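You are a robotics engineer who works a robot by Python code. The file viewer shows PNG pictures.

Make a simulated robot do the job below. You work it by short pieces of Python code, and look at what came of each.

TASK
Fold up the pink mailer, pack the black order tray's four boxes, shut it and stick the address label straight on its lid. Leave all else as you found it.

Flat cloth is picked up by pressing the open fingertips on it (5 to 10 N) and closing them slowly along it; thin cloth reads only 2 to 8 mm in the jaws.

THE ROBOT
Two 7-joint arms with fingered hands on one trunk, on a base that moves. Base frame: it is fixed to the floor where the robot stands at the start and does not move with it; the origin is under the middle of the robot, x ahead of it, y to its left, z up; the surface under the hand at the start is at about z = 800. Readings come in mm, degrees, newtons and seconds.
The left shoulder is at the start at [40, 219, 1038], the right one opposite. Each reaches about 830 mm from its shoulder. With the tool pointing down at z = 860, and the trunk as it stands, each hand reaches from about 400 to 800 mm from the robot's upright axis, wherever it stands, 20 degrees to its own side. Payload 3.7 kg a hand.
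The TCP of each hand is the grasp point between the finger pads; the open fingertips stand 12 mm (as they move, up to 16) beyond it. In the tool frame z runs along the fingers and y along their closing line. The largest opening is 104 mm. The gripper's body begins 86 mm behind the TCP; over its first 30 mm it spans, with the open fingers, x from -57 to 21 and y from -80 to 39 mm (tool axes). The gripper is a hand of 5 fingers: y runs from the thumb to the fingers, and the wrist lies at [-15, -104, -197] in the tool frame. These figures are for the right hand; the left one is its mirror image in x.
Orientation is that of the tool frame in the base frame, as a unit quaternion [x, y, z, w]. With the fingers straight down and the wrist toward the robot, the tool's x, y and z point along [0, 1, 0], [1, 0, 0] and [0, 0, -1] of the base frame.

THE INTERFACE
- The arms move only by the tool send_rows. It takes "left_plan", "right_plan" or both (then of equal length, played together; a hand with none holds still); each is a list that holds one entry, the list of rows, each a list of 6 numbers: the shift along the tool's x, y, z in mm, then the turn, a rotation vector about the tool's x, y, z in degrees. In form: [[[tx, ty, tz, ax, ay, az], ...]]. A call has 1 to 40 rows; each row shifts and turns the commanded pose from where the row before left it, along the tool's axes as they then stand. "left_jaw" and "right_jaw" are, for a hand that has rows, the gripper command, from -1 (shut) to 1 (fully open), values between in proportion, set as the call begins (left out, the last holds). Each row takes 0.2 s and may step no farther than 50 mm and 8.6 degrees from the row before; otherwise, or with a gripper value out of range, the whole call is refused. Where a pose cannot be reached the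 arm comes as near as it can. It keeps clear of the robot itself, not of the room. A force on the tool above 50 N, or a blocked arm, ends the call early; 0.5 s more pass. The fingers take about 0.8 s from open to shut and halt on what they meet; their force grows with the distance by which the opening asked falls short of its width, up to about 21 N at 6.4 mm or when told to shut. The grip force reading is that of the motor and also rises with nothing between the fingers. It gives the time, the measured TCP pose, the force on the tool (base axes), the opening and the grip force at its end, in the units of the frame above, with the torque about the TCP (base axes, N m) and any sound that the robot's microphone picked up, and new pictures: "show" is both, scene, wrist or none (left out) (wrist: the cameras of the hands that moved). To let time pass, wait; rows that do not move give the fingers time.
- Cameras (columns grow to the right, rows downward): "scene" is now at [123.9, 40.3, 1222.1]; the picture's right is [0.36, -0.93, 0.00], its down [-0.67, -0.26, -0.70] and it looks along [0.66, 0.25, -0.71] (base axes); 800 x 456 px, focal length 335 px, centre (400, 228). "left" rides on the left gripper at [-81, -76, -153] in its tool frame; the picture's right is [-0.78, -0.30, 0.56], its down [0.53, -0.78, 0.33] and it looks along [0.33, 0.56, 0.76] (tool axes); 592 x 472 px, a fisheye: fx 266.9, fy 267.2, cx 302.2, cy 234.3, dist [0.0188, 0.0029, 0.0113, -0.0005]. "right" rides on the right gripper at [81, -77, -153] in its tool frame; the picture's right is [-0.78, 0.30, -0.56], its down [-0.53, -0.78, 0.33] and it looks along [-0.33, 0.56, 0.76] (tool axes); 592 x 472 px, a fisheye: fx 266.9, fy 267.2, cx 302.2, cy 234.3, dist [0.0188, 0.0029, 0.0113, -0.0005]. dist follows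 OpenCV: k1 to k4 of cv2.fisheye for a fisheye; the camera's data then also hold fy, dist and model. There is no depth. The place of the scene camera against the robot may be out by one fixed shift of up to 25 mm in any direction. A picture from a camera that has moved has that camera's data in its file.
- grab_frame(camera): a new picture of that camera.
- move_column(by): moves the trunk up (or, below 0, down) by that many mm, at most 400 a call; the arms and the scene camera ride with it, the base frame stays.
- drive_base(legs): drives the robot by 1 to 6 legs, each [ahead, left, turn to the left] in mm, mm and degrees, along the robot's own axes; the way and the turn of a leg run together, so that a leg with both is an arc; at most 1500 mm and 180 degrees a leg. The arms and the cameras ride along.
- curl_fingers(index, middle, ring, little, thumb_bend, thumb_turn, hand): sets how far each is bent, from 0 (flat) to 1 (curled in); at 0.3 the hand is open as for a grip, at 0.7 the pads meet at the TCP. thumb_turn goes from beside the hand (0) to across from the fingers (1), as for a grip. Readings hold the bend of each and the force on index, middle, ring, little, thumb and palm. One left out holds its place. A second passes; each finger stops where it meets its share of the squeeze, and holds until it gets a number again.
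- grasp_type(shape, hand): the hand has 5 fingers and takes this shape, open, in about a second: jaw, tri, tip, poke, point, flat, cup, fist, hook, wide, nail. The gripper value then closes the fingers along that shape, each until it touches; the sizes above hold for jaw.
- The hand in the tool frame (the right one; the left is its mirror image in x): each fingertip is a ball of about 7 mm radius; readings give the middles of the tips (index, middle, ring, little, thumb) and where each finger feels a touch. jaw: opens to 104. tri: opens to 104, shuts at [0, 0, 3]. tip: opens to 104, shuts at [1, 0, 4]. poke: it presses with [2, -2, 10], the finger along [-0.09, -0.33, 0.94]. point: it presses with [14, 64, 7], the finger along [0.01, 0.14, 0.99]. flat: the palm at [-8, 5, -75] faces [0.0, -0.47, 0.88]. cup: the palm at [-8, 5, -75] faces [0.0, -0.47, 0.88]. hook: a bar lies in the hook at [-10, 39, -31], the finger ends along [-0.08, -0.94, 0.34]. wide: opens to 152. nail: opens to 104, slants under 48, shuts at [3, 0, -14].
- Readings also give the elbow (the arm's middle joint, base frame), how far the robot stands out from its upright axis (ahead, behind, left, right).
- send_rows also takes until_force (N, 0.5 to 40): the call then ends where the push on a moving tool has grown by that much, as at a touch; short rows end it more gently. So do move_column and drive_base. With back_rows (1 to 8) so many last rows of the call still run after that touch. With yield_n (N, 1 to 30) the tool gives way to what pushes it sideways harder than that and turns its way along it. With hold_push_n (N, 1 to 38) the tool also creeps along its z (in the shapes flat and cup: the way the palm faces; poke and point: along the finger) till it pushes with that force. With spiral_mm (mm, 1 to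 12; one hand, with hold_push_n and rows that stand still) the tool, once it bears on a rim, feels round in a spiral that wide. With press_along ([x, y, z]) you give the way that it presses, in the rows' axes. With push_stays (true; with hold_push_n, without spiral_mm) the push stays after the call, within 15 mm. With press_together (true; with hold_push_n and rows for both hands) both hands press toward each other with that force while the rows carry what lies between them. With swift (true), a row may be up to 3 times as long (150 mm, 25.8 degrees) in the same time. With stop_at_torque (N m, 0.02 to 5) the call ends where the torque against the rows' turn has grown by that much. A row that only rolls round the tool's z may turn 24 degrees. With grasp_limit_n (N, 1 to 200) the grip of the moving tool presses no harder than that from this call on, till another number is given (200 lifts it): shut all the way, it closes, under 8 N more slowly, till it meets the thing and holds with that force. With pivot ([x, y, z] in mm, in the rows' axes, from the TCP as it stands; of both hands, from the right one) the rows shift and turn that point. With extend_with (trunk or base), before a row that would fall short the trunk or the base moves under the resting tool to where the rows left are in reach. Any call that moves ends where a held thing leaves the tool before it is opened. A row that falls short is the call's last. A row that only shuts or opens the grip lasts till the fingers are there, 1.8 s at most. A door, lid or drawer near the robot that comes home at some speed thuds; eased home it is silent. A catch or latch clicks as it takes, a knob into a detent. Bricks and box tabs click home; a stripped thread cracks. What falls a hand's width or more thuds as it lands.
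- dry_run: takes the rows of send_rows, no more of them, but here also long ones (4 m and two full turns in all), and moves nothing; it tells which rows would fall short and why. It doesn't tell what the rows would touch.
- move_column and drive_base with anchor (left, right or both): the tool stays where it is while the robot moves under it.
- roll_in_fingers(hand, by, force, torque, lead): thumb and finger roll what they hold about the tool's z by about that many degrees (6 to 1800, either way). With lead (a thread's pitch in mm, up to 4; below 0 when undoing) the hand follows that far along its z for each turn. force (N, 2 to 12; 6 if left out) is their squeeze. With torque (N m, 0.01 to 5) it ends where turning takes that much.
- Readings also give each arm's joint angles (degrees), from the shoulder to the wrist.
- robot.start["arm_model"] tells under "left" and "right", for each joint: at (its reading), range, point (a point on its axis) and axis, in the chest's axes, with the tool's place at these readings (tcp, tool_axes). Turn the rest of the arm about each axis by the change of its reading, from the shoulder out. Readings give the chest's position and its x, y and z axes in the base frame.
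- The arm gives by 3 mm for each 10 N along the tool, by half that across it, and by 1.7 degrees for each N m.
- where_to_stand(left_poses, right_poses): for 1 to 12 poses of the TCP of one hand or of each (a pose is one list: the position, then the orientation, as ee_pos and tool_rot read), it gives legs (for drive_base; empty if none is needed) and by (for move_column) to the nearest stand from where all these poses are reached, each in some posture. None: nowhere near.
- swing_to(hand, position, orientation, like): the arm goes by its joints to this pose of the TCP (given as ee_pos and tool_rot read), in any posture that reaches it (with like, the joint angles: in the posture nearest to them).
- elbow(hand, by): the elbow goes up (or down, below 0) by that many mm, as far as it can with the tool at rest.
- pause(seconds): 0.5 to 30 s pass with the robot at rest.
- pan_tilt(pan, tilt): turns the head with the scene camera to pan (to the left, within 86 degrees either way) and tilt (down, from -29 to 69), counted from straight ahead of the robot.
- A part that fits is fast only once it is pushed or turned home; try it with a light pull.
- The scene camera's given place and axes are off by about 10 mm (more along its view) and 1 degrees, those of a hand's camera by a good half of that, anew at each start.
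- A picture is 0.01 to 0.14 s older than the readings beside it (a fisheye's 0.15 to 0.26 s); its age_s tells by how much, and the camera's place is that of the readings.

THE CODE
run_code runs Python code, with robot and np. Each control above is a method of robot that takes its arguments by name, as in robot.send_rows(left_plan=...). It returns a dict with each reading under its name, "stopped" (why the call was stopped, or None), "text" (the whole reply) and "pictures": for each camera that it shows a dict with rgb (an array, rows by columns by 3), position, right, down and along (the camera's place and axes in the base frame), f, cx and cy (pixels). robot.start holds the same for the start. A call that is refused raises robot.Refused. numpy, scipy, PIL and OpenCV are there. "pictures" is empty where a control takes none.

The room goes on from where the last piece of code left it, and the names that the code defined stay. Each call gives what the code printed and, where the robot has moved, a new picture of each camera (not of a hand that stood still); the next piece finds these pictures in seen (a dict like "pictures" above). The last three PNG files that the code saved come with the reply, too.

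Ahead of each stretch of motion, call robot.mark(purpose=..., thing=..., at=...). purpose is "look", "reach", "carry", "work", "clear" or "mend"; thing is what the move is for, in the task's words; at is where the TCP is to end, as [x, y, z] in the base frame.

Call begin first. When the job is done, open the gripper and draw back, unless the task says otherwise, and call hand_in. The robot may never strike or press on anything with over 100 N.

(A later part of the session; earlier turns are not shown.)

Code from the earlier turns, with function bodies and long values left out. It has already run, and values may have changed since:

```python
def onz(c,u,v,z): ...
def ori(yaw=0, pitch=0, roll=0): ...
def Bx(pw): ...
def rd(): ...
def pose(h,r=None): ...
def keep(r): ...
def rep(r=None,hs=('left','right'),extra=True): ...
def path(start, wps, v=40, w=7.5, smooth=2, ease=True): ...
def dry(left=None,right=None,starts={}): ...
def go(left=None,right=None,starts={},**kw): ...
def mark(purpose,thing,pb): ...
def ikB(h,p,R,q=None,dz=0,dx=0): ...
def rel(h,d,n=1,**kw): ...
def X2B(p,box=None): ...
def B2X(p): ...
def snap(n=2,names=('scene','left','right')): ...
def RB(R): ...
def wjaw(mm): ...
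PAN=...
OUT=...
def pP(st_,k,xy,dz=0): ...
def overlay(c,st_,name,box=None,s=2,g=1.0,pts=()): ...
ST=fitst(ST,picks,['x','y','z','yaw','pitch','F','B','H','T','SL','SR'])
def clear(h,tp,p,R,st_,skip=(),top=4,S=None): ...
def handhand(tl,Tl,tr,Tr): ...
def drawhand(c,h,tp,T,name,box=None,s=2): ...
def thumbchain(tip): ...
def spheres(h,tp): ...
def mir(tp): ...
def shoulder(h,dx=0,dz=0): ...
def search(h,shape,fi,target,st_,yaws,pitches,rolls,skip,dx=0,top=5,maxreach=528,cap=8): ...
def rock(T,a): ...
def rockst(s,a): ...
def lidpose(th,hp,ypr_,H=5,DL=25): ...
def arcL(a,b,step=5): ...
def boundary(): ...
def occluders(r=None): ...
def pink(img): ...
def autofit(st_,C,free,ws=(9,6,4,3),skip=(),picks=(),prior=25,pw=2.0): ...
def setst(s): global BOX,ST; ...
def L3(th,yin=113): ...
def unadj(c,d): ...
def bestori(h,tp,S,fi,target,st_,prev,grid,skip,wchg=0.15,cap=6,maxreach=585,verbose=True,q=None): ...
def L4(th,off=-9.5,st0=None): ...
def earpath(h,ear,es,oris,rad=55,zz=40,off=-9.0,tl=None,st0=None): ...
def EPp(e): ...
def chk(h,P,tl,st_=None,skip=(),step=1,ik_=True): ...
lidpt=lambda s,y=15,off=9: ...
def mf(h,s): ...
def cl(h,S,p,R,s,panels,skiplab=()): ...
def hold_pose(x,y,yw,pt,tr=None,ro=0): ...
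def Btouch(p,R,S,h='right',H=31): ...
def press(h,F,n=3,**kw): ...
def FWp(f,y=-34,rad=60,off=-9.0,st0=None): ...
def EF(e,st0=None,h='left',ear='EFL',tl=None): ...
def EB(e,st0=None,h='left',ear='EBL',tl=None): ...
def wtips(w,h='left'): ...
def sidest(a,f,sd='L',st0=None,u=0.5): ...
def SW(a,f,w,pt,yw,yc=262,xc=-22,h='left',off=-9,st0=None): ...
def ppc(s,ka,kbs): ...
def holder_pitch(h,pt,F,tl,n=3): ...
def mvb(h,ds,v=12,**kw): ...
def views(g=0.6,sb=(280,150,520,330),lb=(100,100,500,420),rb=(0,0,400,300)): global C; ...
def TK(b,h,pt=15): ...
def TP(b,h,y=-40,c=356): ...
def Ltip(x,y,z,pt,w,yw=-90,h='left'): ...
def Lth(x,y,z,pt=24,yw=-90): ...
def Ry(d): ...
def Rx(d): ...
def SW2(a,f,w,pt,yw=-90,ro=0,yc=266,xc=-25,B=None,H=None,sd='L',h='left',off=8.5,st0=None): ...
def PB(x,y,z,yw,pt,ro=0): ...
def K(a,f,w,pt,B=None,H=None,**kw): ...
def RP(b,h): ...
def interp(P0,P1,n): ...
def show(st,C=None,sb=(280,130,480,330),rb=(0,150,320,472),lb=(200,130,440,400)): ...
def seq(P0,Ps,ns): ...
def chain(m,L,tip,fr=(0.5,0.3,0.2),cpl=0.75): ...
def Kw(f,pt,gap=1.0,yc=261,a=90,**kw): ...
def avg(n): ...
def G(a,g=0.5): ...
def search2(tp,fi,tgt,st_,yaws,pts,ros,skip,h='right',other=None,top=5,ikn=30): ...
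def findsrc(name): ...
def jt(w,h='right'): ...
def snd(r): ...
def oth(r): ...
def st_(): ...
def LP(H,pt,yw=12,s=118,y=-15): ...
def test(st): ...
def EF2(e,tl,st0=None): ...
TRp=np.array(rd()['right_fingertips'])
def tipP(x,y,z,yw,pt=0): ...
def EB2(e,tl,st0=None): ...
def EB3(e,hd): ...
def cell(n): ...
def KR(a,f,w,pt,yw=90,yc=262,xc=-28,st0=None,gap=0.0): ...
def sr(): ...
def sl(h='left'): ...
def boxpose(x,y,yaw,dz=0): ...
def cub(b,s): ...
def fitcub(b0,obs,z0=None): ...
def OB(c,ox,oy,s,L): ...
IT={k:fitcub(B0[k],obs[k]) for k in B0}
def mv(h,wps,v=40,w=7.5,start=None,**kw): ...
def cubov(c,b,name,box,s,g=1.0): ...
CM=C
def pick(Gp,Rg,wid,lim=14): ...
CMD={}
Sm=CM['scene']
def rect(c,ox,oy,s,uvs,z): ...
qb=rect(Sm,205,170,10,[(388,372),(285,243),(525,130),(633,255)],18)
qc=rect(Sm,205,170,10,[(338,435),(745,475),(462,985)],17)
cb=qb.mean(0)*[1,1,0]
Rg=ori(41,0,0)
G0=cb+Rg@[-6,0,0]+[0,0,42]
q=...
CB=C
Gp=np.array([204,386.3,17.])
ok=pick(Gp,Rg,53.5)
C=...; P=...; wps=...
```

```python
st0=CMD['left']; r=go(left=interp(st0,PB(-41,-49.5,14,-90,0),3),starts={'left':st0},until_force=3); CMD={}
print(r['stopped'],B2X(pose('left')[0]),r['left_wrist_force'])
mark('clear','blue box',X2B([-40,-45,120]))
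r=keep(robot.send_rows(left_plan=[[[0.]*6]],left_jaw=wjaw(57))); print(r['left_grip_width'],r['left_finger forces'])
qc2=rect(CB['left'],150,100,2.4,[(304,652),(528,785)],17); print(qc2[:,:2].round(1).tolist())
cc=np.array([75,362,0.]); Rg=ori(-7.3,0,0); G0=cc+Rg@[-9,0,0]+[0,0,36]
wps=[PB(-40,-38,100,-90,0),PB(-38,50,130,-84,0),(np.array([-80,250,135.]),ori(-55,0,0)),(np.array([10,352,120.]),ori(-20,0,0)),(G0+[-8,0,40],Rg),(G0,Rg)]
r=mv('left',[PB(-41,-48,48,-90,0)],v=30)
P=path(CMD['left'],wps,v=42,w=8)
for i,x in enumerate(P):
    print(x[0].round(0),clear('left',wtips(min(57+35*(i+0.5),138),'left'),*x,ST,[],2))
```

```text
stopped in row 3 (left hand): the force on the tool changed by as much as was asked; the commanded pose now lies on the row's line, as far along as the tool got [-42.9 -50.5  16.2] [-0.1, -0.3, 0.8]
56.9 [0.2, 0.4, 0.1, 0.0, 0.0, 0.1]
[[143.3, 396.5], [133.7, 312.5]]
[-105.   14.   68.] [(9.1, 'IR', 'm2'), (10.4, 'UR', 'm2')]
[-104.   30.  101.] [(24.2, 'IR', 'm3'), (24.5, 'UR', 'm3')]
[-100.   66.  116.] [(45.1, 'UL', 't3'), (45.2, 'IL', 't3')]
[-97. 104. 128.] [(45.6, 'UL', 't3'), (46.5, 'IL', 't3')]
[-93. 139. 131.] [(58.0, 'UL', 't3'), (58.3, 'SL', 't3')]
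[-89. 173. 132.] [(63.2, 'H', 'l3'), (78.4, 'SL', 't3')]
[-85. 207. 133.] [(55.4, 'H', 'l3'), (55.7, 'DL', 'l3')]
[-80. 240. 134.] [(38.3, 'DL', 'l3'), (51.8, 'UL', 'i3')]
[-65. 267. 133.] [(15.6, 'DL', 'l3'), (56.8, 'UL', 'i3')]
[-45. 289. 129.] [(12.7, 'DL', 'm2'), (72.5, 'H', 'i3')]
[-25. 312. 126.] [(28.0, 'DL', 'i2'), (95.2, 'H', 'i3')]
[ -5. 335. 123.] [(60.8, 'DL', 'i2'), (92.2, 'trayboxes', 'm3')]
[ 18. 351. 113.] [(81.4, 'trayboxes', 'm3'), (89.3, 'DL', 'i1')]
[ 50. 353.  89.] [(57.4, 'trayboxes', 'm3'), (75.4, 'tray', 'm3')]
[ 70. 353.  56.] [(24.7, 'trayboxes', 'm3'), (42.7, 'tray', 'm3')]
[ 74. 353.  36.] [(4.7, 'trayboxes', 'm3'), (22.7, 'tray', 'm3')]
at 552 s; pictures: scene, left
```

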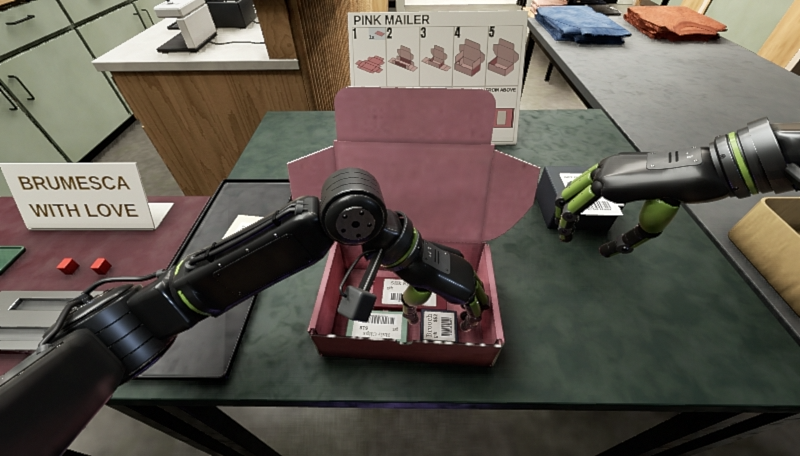

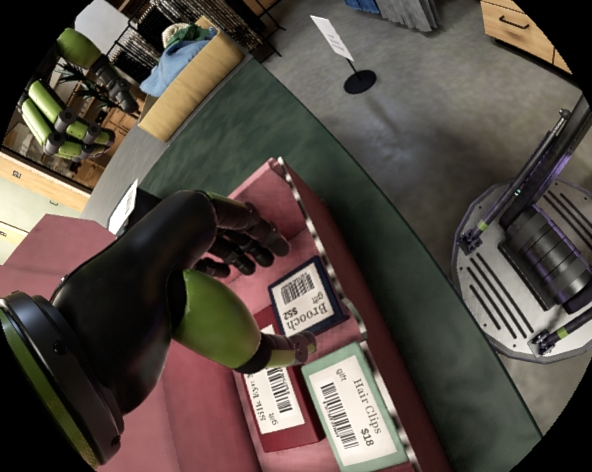

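```python
wps=[PB(-40,-32,100,-90,0),PB(-42,50,130,-84,0),(np.array([-100,255,135.]),ori(-55,0,0)),(np.array([-15,355,122.]),ori(-20,0,0)),(G0+[-8,0,40],Rg),(G0,Rg)]
mark('reach','cream box on the order tray',G0-[0,0,30])
r=mv('left',wps,v=42,w=8,left_jaw=wjaw(138)); rep(hs=('left',)); print(r['left_fingertips'])
C=snap(4); IT['cream']=np.array([75,362,-7.3,127,86,12.5,4.5])
cubov(C['left'],IT['cream'],'l.png',(150,100,480,472),2.8)
cubov(C['scene'],IT['cream'],'s.png',(160,150,320,310),6)
```

```text
t 557.1 stopped: None {}
 L p[ 76.9 352.7  37. ] ypr[-7.4 -0.2 -0.1] F[-0.1 -0.   0.6] w139.2 ff[0.0, 0.0, 0.0, 0.1, 0.0, 0.0] q[43, 50, -40, 100, 48, -70, 27]
    idx [150.8 336.6  44.5] mid [153.6 353.1  43.6] thumb [  0.8 363.1  46.5]
[[-6.5, 75.4, -7.8], [10.3, 76.0, -7.0], [27.0, 76.5, -11.2], [44.6, 71.6, -32.5], [0.5, -76.8, -9.2]]
at 557 s; pictures: scene, left, l.png, s.png
```

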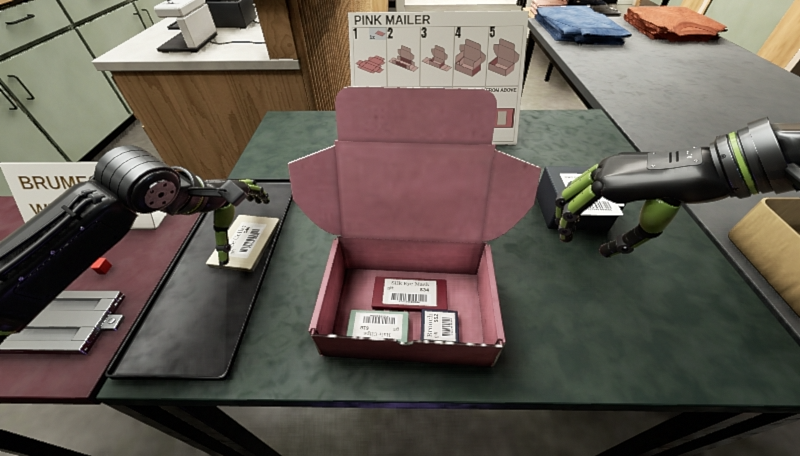

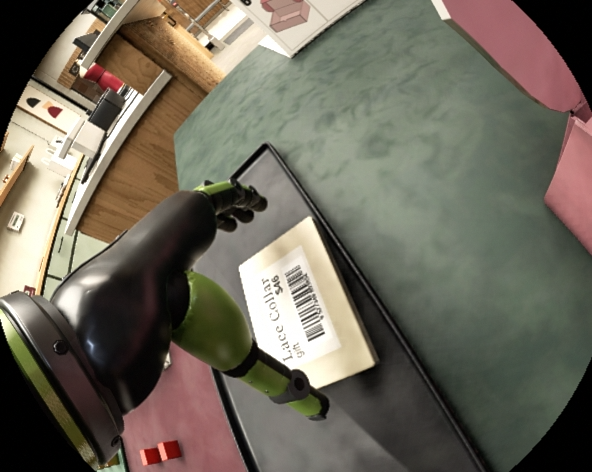

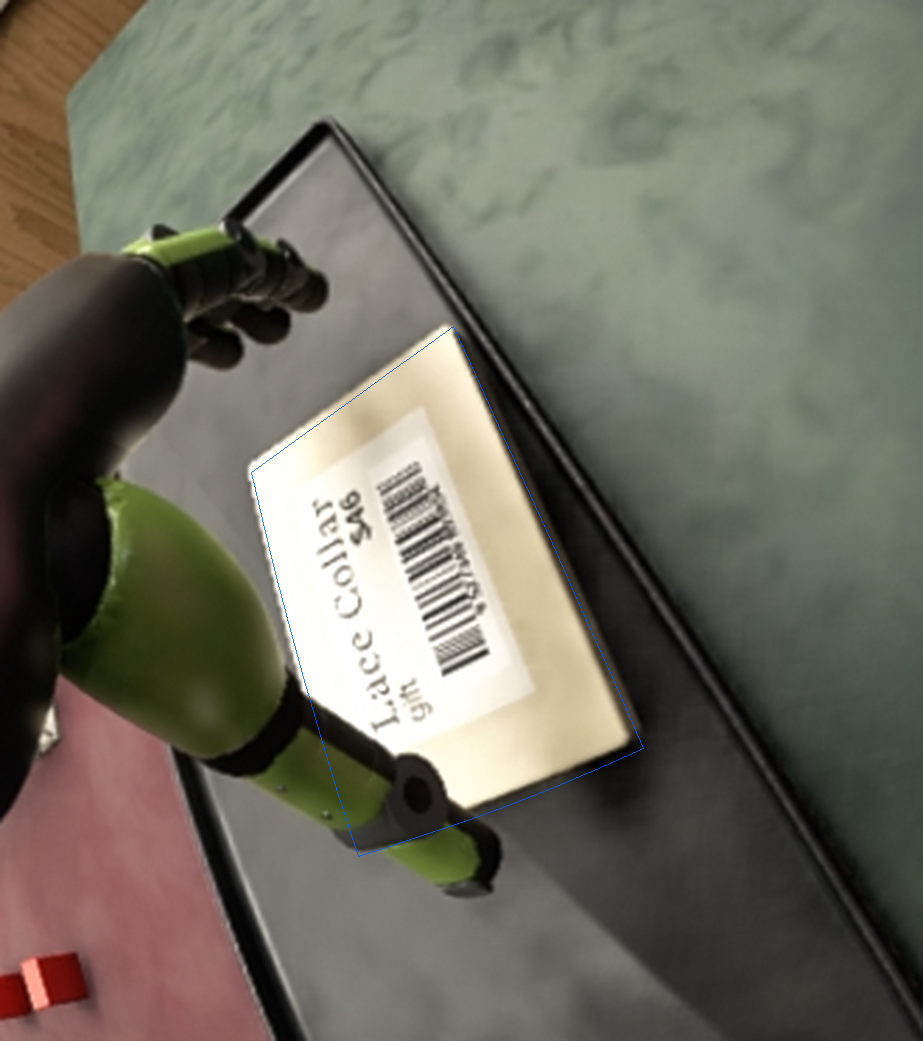

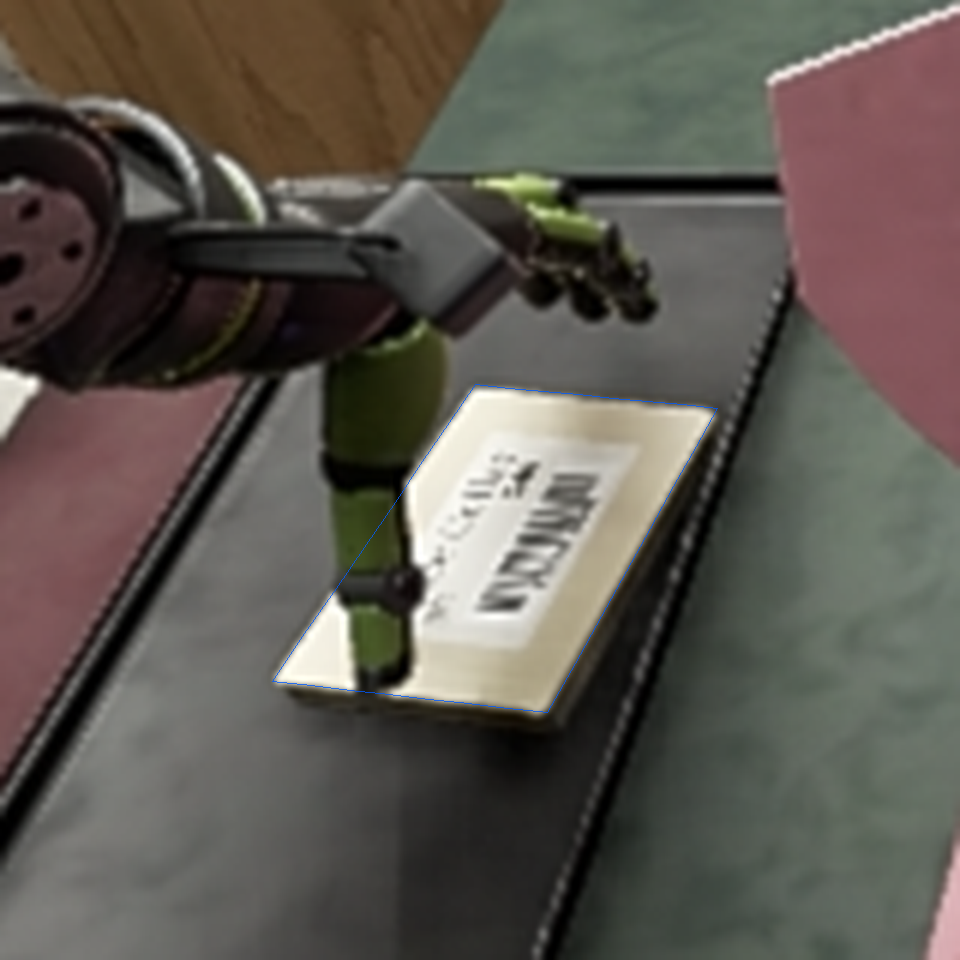

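```python
Gp=np.array([75,353.4,9.])
ok=pick(Gp,Rg,126); print(ok, rd()['left_fingertips'])
if ok:
    tgt=PB(14,0,21,-90,0); mark('carry','cream box',tgt[0])
    r=mv('left',[(Gp+[-1,2,30],Rg)],v=16); print(r['left_grip_width'],r['left_finger forces'])
    if r['left_finger forces'][4]>5:
        wps=[(Gp+[-30,8,80],ori(-12,0,0)),(np.array([-25,355,122.]),ori(-24,0,0)),(np.array([-108,255,132.]),ori(-58,0,0)),PB(-30,60,128,-86,0),PB(-4,6,112,-90,0),PB(10,0,70,-90,0),PB(14,0,32,-90,0)]
        r=mv('left',wps,v=38,w=7)
        print(B2X(pose('left')[0]),r['left_grip_width'],r['left_finger forces'])
    C=snap(2); overlay(dict(C['left'],rgb=G(C['left']['rgb'],0.8)),ST,'l.png',None,1.7)
```

```text
None [ 77.2 351.6   8.3] [0.0, 0.0, 0.1, 0.0, 0.1, 0.0]
120.5 [7.4, 4.7, 2.5, 0.1, 12.0, 0.0]
True [[-5.9, 66.9, -2.1], [10.1, 66.8, 0.1], [27.0, 66.0, -2.9], [41.5, 54.7, -18.0], [-1.5, -68.5, -2.8]]
115.0 [10.2, 4.6, 4.6, 0.0, 19.4, 0.0]
[16.9  1.6 32.8] 114.4 [9.9, 2.5, 5.6, 0.1, 17.9, 0.0]
at 566 s; pictures: scene, left, l.png
```

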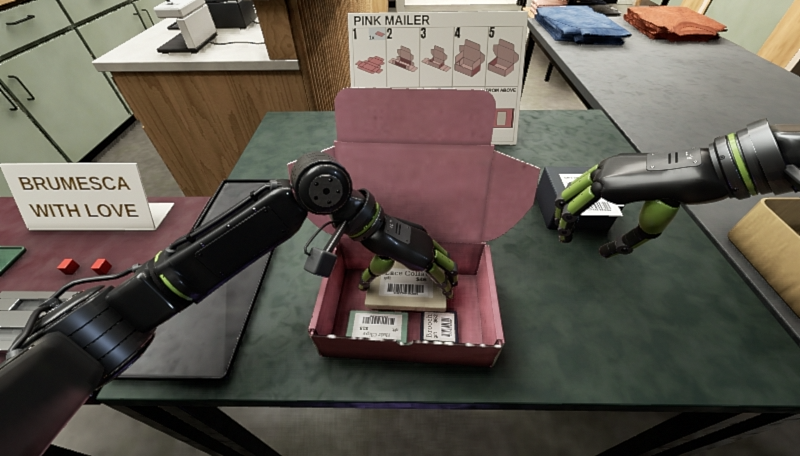

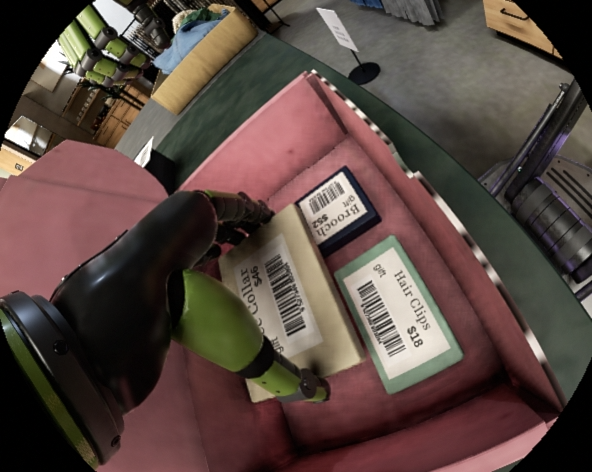

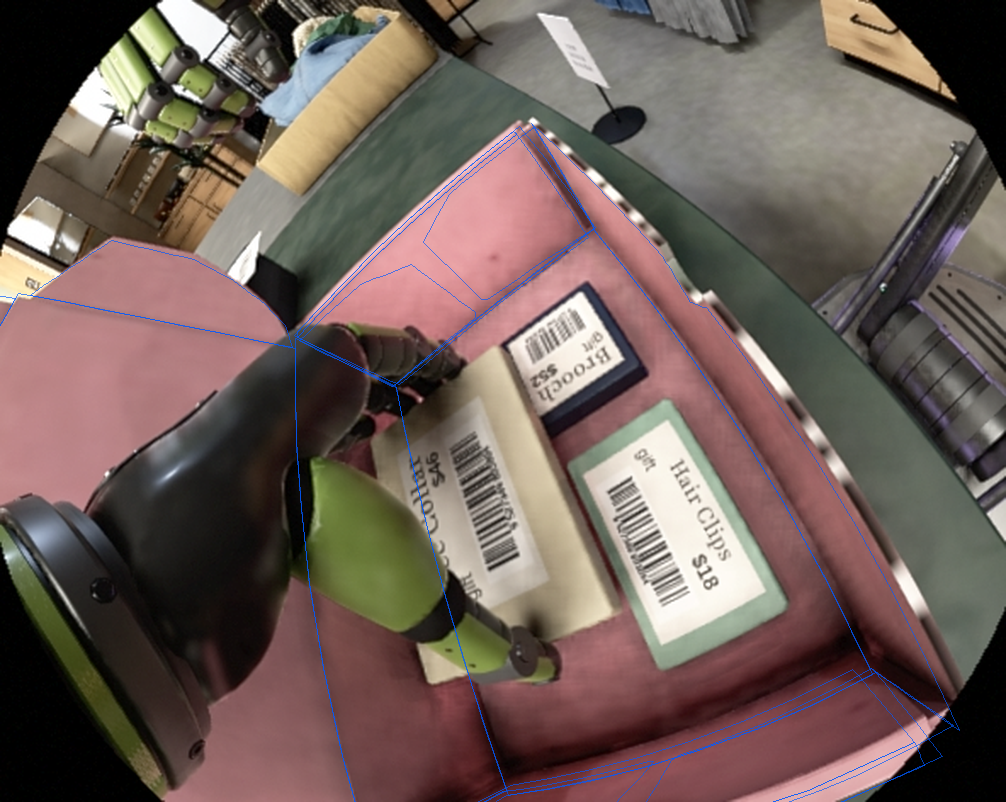

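```python
r=rel('left',[0,0,-16],n=4,until_force=3); CMD={}
print(r['stopped'],B2X(pose('left')[0]),r['left_wrist_force'])
mark('clear','cream box',X2B([14,0,50]))
r=keep(robot.send_rows(left_plan=[[[0.]*6]],left_jaw=wjaw(135))); print(r['left_grip_width'],r['left_finger forces'])
C=snap(4)
s=autofit(ST,C,['x','y','yaw','F','B','H','T','DL','DR'],skip=('EFL','EBL','IL','UL','EFR','EBR','UR','IR'),ws=(4,3))
overlay(dict(C['left'],rgb=G(C['left']['rgb'],0.8)),s,'l.png',None,1.7)
overlay(dict(C['right'],rgb=G(C['right']['rgb'],0.8)),s,'r.png',(130,30,480,290),3)
overlay(C['scene'],s,'s.png',(260,70,560,380),3.3)
print(OUT['DR'],OUT['T'],OUT['H'],PAN)
```

```text
stopped in row 4 (left hand): the force on the tool changed by as much as was asked; the commanded pose now lies on the row's line, as far along as the tool got [16.2  0.5 24.1] [0.3, -0.8, 1.0]
135.7 [0.0, 0.1, 0.0, 0.0, 0.0, 0.0]
{'x': (-64.0, 1.1), 'y': (54.7, 0.6), 'yaw': (-3.2, 0.1), 'F': (86.1, 0.8), 'B': (89.5, 0.9), 'H': (-18.5, 1.1), 'T': (-1.9, 1.4), 'DL': (8.2, 5.7), 'DR': (-3.2, 1.8)} [58, 29, 45] med 0.49
[(161, -113), (165, -132), (178, -150), (200, -168), (229, -182.8), (284.5, -182.8), (307, -113)] [(313.3, -109), (365, -109), (380, -103), (387.3, -88), (387.3, 88), (380, 103), (365, 109), (313.3, 109)] [(159.3, -113), (313.3, -113), (313.3, 113), (159.3, 113)] {'base': (None, None, None), 'F': ('base', (-80, 0), (0, 1)), 'B': ('base', (80, 0), (0, -1)), 'H': ('B', (159.3, 0), (0, -1)), 'T': ('H', (313.3, 0), (0, -1)), 'EFL': ('F', (0, 120.5), (1, 0)), 'EBL': ('B', (0, 120.5), (1, 0)), 'DL': ('H', (0, 113), (1, 0)), 'SL': ('base', (0, 123.5), (1, 0)), 'UL': ('SL', (0, 203.3), (1, 0)), 'IL': ('UL', (0, 209), (1, 0)), 'EFR': ('F', (0, -120.5), (-1, 0)), 'EBR': ('B', (0, -120.5), (-1, 0)), 'DR': ('H',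 (0, -113), (-1, 0)), 'SR': ('base', (0, -123.5), (-1, 0)), 'UR': ('SR', (0, -203.3), (-1, 0)), 'IR': ('UR', (0, -209), (-1, 0))}
at 568 s; pictures: scene, left, l.png, r.png, s.png
```

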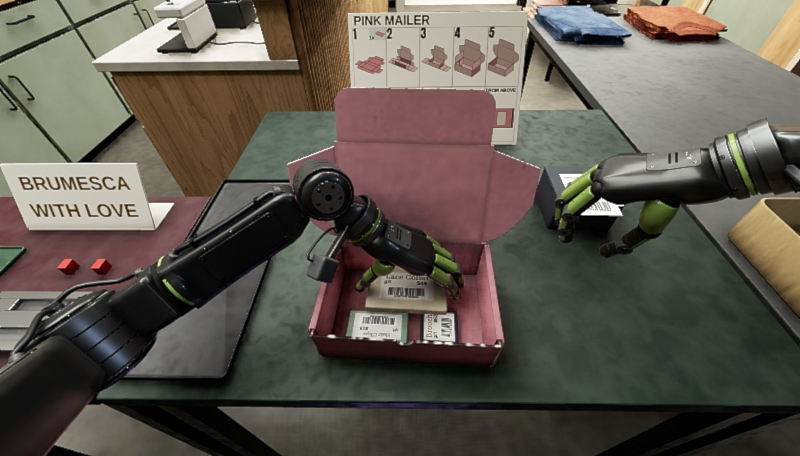

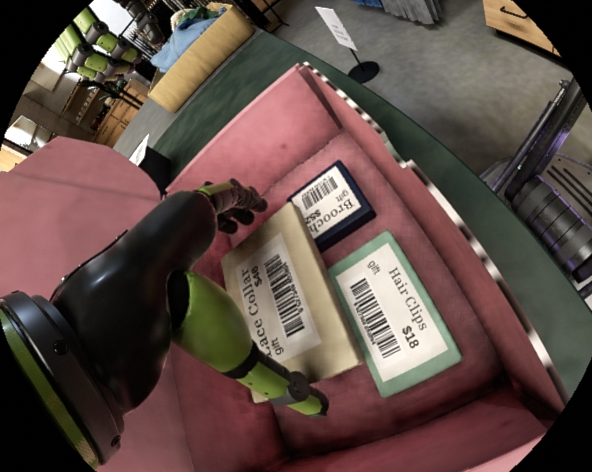

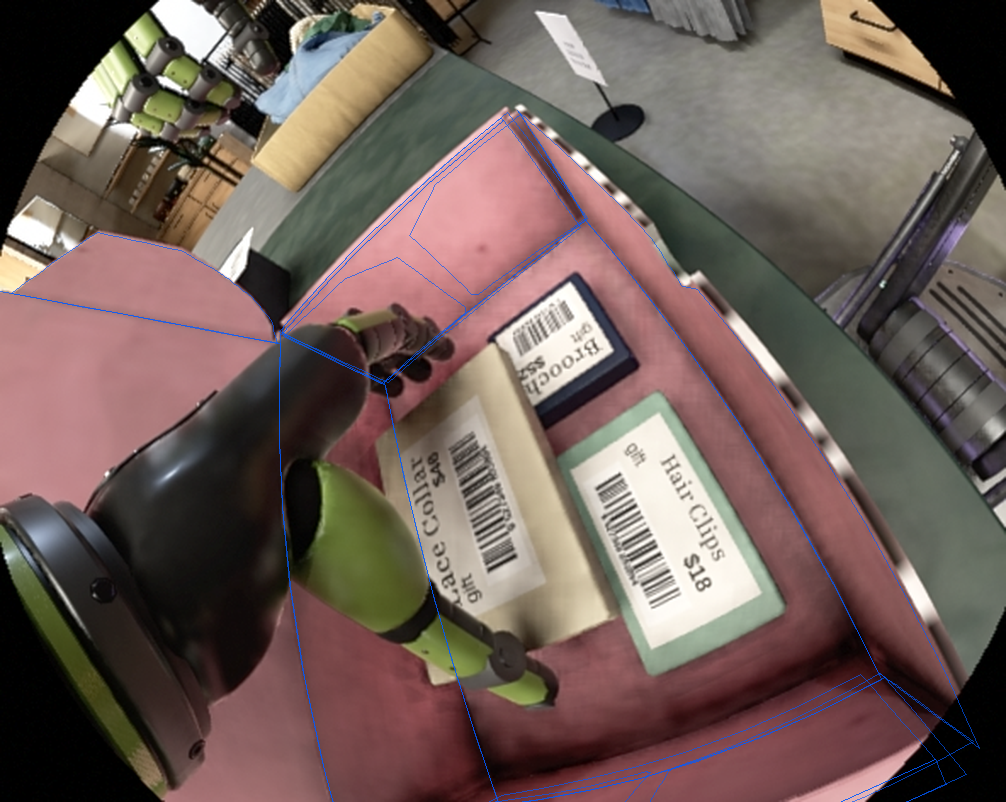

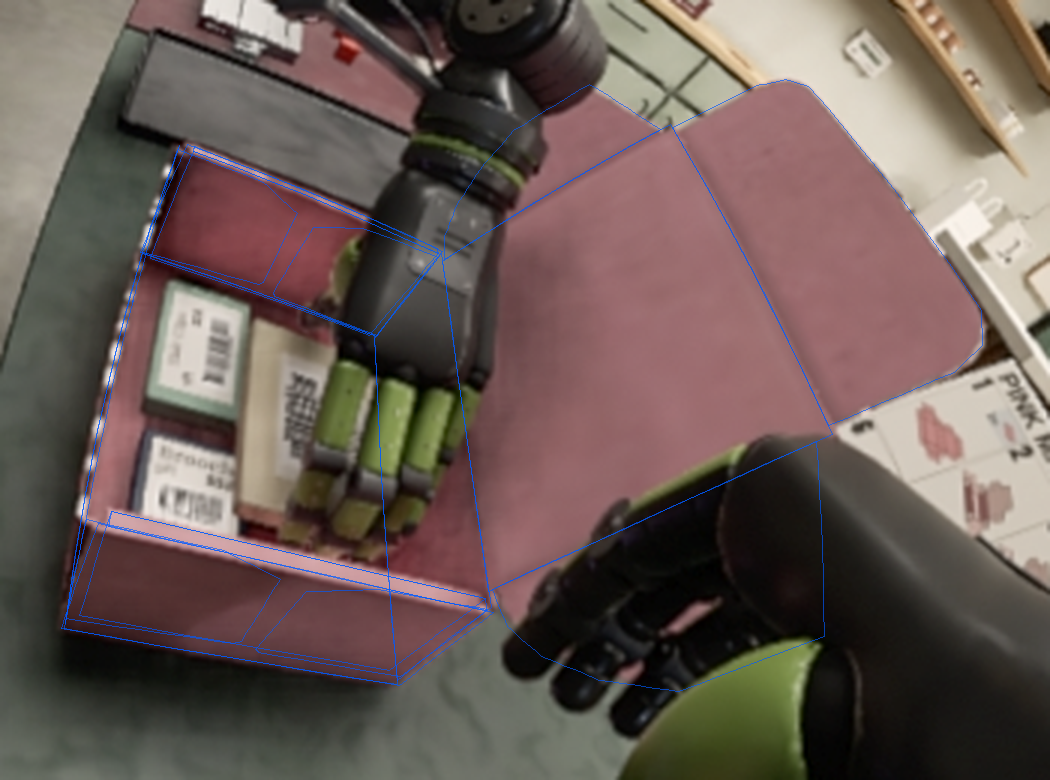

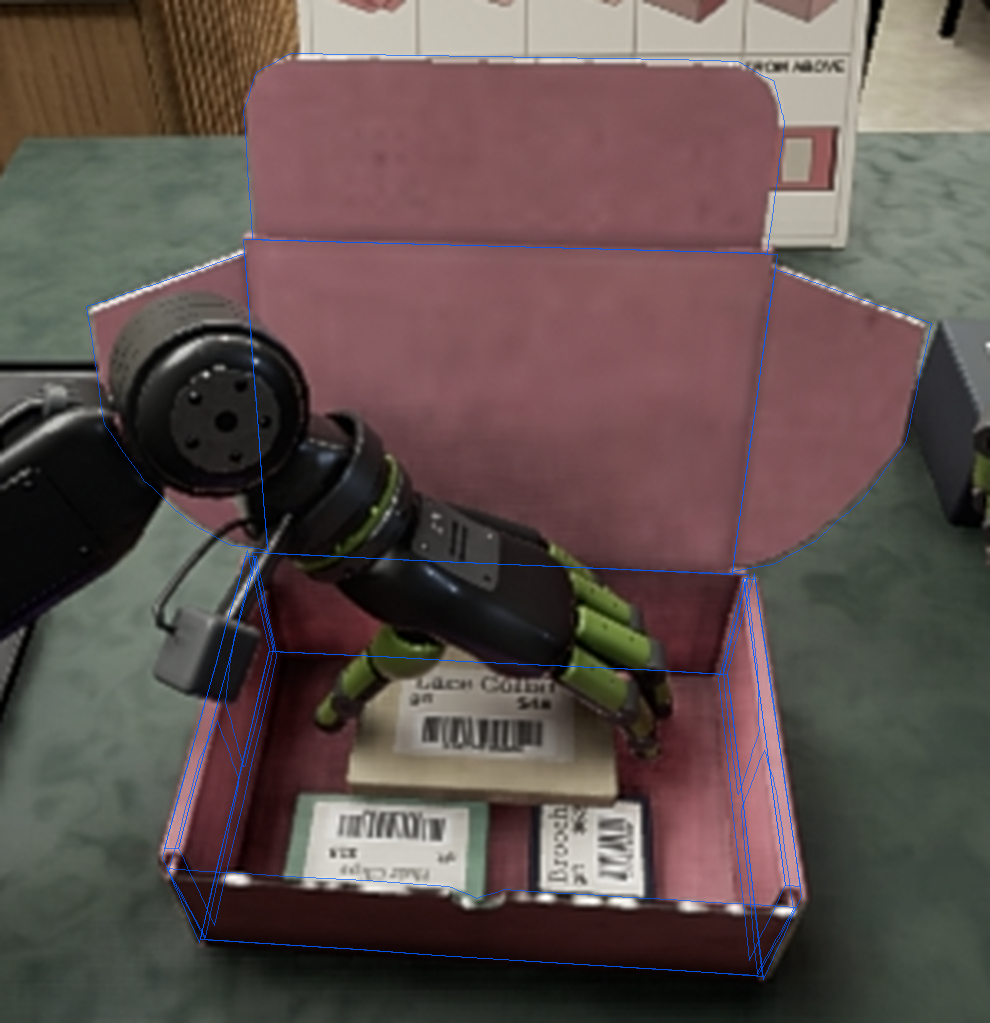

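```python
setst(dict(s,DL=12,x=-63.3))
tHd=wtips(50,'left')
for x,y,yw,ro in [(20,14,-90,-5),(24,14,-90,-7),(22,14,-80,-8),(24,10,-75,-10)]:
    P_=PB(x,y,43,yw,0,ro)
    print(x,yw,ro,clear('left',tHd,*P_,ST,[],4),[ (H,clear('left',tHd,*P_,dict(ST,H=H),[],1)[0]) for H in(-12,-6)],ikB('left',*P_)[1][:17])
HL2=PB(22,14,43,-84,0,-7)
def DF(be,H,hd,pt=15,a=85,s_=48,h='right',tl=None,off=-8.5,st0=None):
    sd='DR' if h=='right' else 'DL'; sg=-1 if h=='right' else 1
    st=dict(st0 or ST); st[sd]=be; st['H']=H; R=RB(ori(-sg*hd,pt,0))
    return pP(st,sd,(159.3+a,sg*(113+s_)),off)-R@tl[0],R,st
kf=[(-14,-18,100),(8,-15,99),(30,-10,97),(55,-9,94),(80,-12,90),(105,-16,86),(130,-22,81),(150,-28,77),(165,-33,74),(177,-38,72)]
KF=[DF(*k,tl=TRp) for k in kf]; q=None
for k,(p,R,st) in zip(kf,KF):
    q,tx=ikB('right',p,R,q); print(k,B2X(p+R@TRp[0]).round(0),clear('right',TRp,p,R,st,[('DR',['i3']),('H',['i3'])],3),handhand(tHd,HL2,TRp,(p,R)),clear('left',tHd,*HL2,st,[],1),tx[:17])
```

```text
20 -90 -5 [(5.2, 'B', 'l2'), (5.3, 'H', 'l1'), (25.2, 'DL', 'wrist'), (27.9, 'base', 'm3')] [(-12, (4.9, 'H', 'l1')), (-6, (-5.1, 'DL', 'wrist'))] e   0 a  0 mar  4
24 -90 -7 [(-0.5, 'H', 'l1'), (-0.0, 'B', 'l2'), (14.8, 'DL', 'wrist'), (19.1, 'T', 'wrist')] [(-12, (-1.7, 'H', 'palm')), (-6, (-15.7, 'DL', 'wrist'))] e   0 a  0 mar  4
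22 -80 -8 [(-5.1, 'H', 'l1'), (-4.1, 'B', 'l2'), (26.6, 'base', 'm3'), (27.9, 'table', 'm3')] [(-12, (-5.5, 'H', 'l1')), (-6, (-9.3, 'H', 'palm'))] e   0 a  0 mar  4
24 -75 -10 [(-9.5, 'H', 'l1'), (-9.2, 'B', 'l2'), (25.6, 'base', 'm3'), (26.9, 'table', 'm3')] [(-12, (-11.8, 'H', 'palm')), (-6, (-14.0, 'H', 'palm'))] e   0 a  0 mar  4
(-14, -18, 100) [ 126. -158.  156.] [(-4.5, 'DR', 'i2'), (53.7, 'H', 'i2'), (63.4, 'label', 'm2')] (139.8, 'palm', 'i3') [(-2.1, 'H', 'l1')] e   0 a  0 mar  1
(8, -15, 99) [ 105. -162.  163.] [(1.7, 'DR', 'i2'), (54.8, 'H', 'i2'), (70.4, 'label', 'm2')] (140.4, 'palm', 'i3') [(-2.3, 'H', 'l1')] e   0 a  0 mar  2
(30, -10, 97) [  80. -159.  168.] [(7.2, 'DR', 'i2'), (54.2, 'H', 'i2'), (79.1, 'T', 'i3')] (135.5, 'palm', 'i3') [(-3.7, 'H', 'palm')] e   0 a  0 mar  2
(55, -9, 94) [  61. -147.  171.] [(11.5, 'DR', 'i2'), (51.8, 'H', 'i2'), (78.5, 'T', 'i3')] (123.1, 'palm', 'i3') [(-4.4, 'H', 'palm')] e   0 a  0 mar  3
(80, -12, 90) [  54. -130.  174.] [(13.7, 'DR', 'i2'), (48.6, 'H', 'i2'), (76.4, 'T', 'i2')] (107.1, 'palm', 'i3') [(-2.5, 'H', 'l1')] e   0 a  0 mar  3
(105, -16, 86) [  58. -109.  177.] [(14.3, 'DR', 'i2'), (44.4, 'H', 'i2'), (72.9, 'T', 'i2')] (89.7, 'palm', 'i3') [(-2.2, 'H', 'l1')] e   0 a  0 mar  3
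(130, -22, 81) [ 74. -89. 176.] [(13.5, 'DR', 'i2'), (39.0, 'H', 'i2'), (59.3, 'T', 'palm')] (74.8, 'palm', 'i3') [(-1.8, 'H', 'l1')] e   0 a  0 mar  4
(150, -28, 77) [ 94. -76. 171.] [(11.9, 'DR', 'i2'), (29.7, 'H', 'i2'), (50.1, 'T', 'palm')] (64.5, 'palm', 'i3') [(-1.5, 'B', 'l2')] e   0 a  0 mar  4
(165, -33, 74) [110. -69. 164.] [(10.0, 'DR', 'i2'), (20.2, 'H', 'i2'), (45.3, 'T', 'palm')] (60.0, 'palm', 'i3') [(-1.5, 'B', 'l2')] e   0 a  0 mar  4
(177, -38, 72) [125. -66. 155.] [(8.0, 'DR', 'i2'), (11.3, 'H', 'i2'), (43.2, 'T', 'palm')] (60.6, 'palm', 'i3') [(-1.5, 'B', 'l2')] e   0 a  0 mar  4
at 568 s; pictures: none, as the robot has not moved
```

```python
mark('reach','hold the pink mailer down',X2B([19,14,43]))
r=keep(robot.curl_fingers(hand='right',index=0.05,middle=1,ring=1,little=1,thumb_bend=1,thumb_turn=0.93))
r=mv('left',[PB(17,4,48,-90,0,-1)],v=24)
R0=KF[0][1]
def tipat(pb,R): return (X2B(pb)-R@TRp[0],R)
wR=[tipat([62,-190,190],RB(ori(80,10,0))),tipat([122,-212,165],RB(ori(96,14,0))),tipat([130,-190,157],R0)]
PR=path(pose('right'),wR,v=26,w=7)
print([clear('right',TRp,*x,ST,[],1)[0] for x in PR]); print(rd()['right_bend'])
PLh=path(CMD['left'],[PB(19,14,50,-90,0,-5)],v=6)
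mark('reach','right side flap of the lid',KF[0][0])
r=go(left=PLh,right=PR,starts={'left':CMD['left']},left_jaw=wjaw(50),grasp_limit_n=200); CMD={'right':PR[-1]}
r=press('left',20,n=5); rep(); sl(); print(rd()['right_fingertips'],rd()['right_bend'])
C=snap(2)
overlay(C['scene'],ST,'s.png',(260,70,660,380),2.6)
overlay(dict(C['right'],rgb=G(C['right']['rgb'],0.8)),ST,'r.png',None,1.7)
```

```text
[(73.9, 'DR', 'i3'), (65.3, 'DR', 'i3'), (56.8, 'DR', 'i3'), (45.9, 'DR', 'i3'), (30.5, 'DR', 'i3'), (18.9, 'DR', 'i3'), (18.3, 'DR', 'i3'), (13.4, 'DR', 'i3'), (11.1, 'DR', 'i3')]
[0.02, 0.94, 0.92, 0.88, 1.0, 0.91]
t 575.2 stopped: None {'left_mean force': [-0.61, 0.44, 11.71], 'left_touch': [[-7.2, 33.9, 11.6], [15.0, 28.9, 11.2], None, None, [-0.5, -37.4, 11.8]], 'right_mean force': [0.04, -0.13, -0.02]}
 L p[-43.4  65.6  40.2] ypr[-93.6  -0.   -4.6] F[-2.   1.4 19.4] w50.4 ff[0.6, 9.7, 0.1, 0.1, 8.9, 0.0] q[54, 22, -55, 94, 82, -81, -35]
    idx [-51.3  34.3  36.7] mid [-34.   33.9  36.3] thumb [-41.3  99.2  37.1]
 R p[  79.1 -226.4  107.8] ypr[96.8 14.9  0. ] F[ 0.1 -1.1 -0.7] w43.9 ff[0.0, 0.0, 0.0, 0.0, 0.1, 0.0] q[66, 33, -29, 41, 94, -109, -90]
    idx [  58.3 -143.9  151.4] mid [  90.1 -246.9  160.9] thumb [  62.6 -201.9  150.2]
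L [19.2 11.9 40.2] w 50.4 [[13.1, -19.7, 36.7], [30.4, -19.1, 36.3], [45.5, -19.3, 38.2], [19.5, 45.6, 37.1]] [[10.9, -21.9, 29.2], [33.1, -17.0, 27.8], None, None, [18.0, 49.3, 28.5]]
[[10.9, 92.7, -20.4], [-8.5, -7.2, -56.9], [-24.2, -9.8, -63.1], [-36.1, -10.5, -67.3], [13.5, 36.3, -34.2]] [0.02, 1.0, 1.0, 1.0, 1.0, 0.91]
at 575 s; pictures: scene, right, left, s.png, r.png
```

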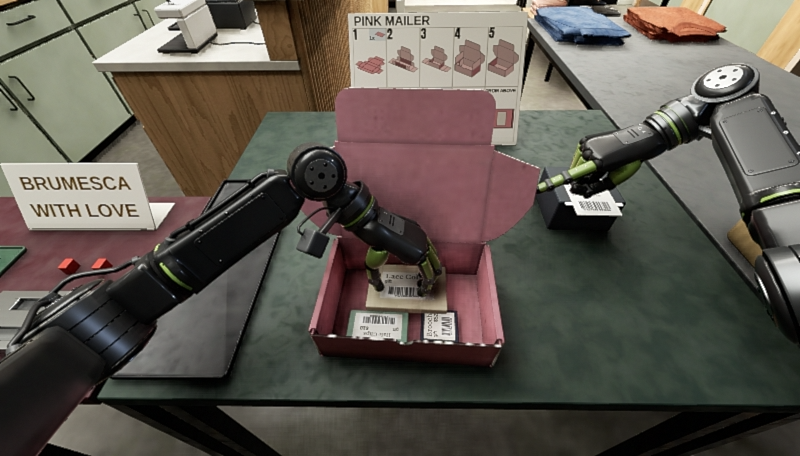

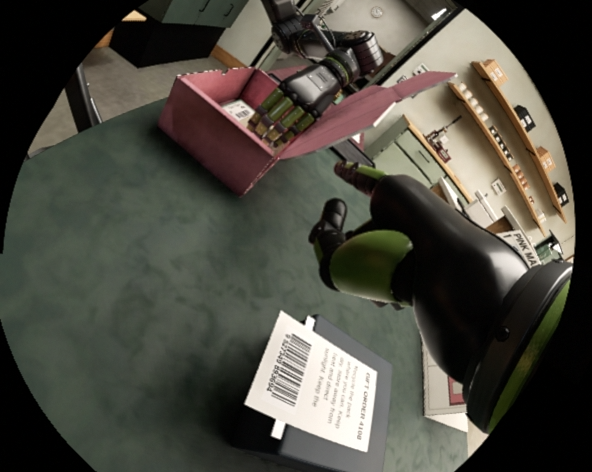

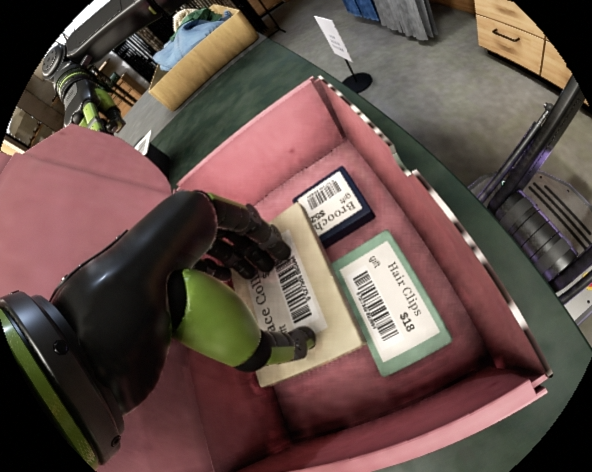

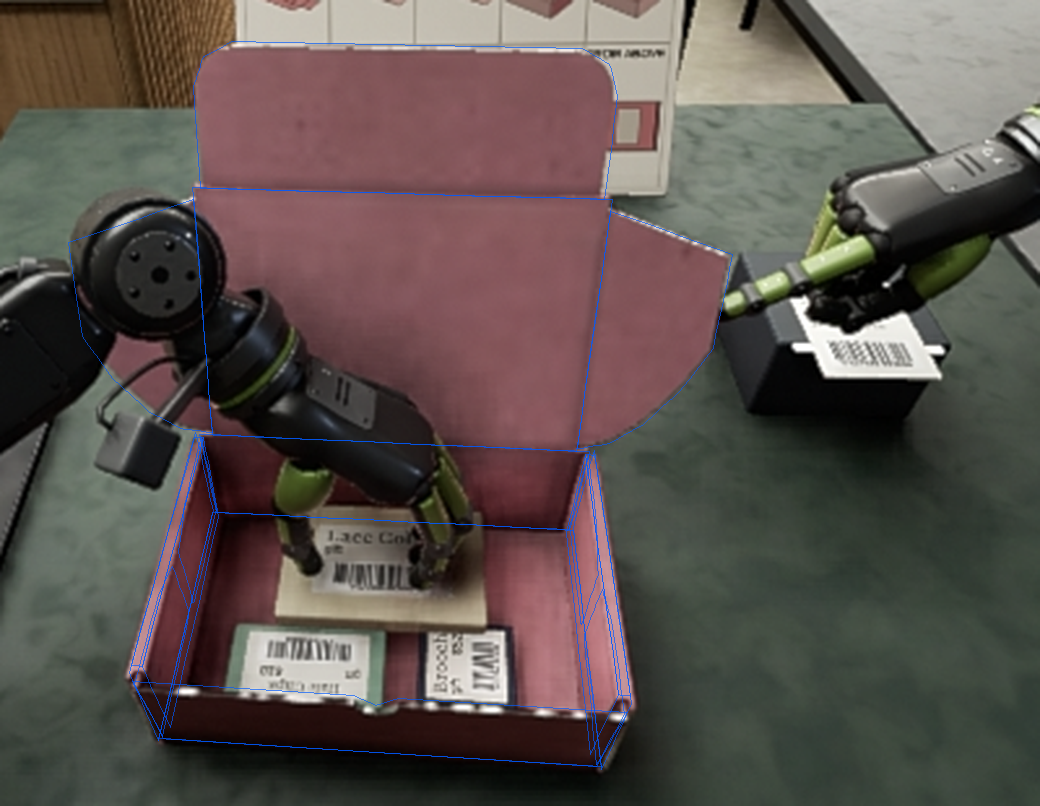

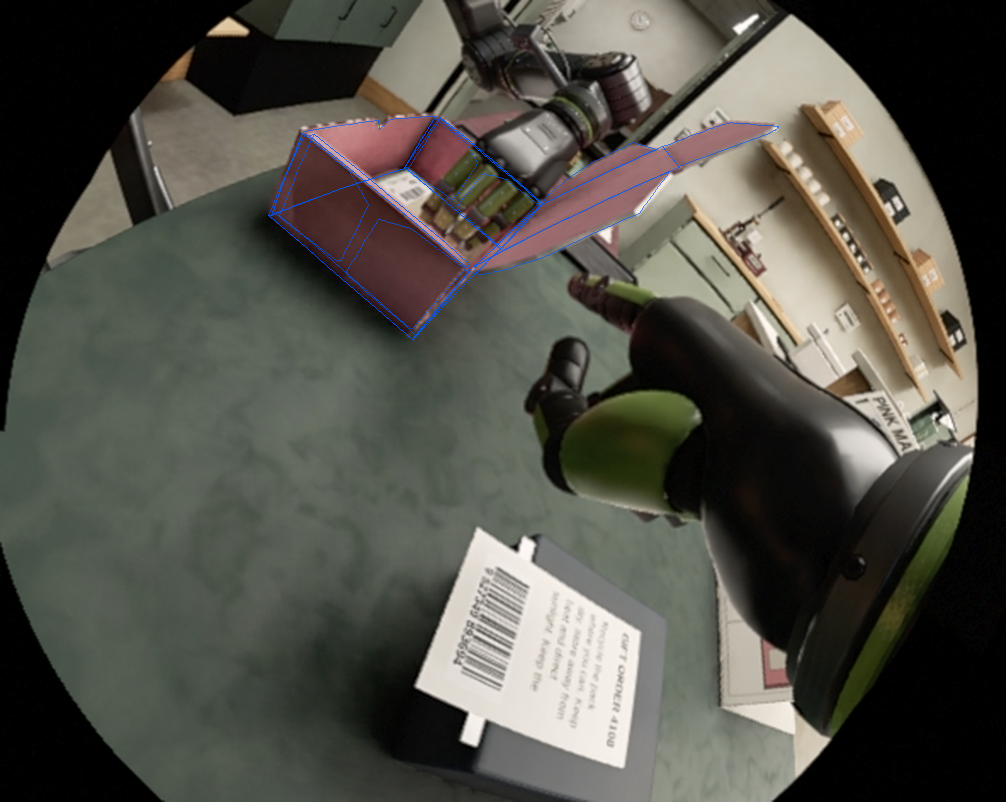

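```python
CLAB2=snap(8)
TRp=np.array(rd()['right_fingertips'])
kf=[(-14,-18,98),(8,-15,98),(30,-9,97),(55,-7,94),(80,-10,90),(105,-15,86),(130,-22,81),(150,-28,77),(165,-33,74),(177,-38,72)]
KF=[DF(*k,tl=TRp) for k in kf]
mark('work','fold the right side flap of the lid in',KF[-1][0])
r=mv('right',[k[:2] for k in KF[:4]],v=16); sr(); sl('right')
C=snap(2)
overlay(C['scene'],KF[3][2],'s.png',(300,70,620,380),3)
overlay(dict(C['right'],rgb=G(C['right']['rgb'],0.8)),KF[3][2],'r.png',(180,20,500,280),3)
overlay(dict(C['left'],rgb=G(C['left']['rgb'],0.8)),KF[3][2],'l.png',(0,40,330,300),3)
```

```text
None [] w 42.3 FR [ 1.6 -1.4  0. ] [2.1, 0.0, 0.0, 0.0, 0.1, 0.0] [[55.4, -148.9, 168.3], [84.4, -251.9, 180.1], [59.3, -205.6, 169.6]] [0.05, 1.0, 1.0, 1.0, 1.0, 0.91] FL [-1.9  4.  18. ] [0.0, 15.2, 0.1, 0.1, 3.8, 0.3]
R [  74.4 -230.8  127.1] w 42.3 [[55.4, -148.9, 168.3], [84.4, -251.9, 180.1], [100.3, -255.0, 185.4], [59.3, -205.6, 169.6]] [[51.1, -142.4, 168.7], None, None, None, None]
at 578 s; pictures: scene, right, s.png, r.png, l.png
```

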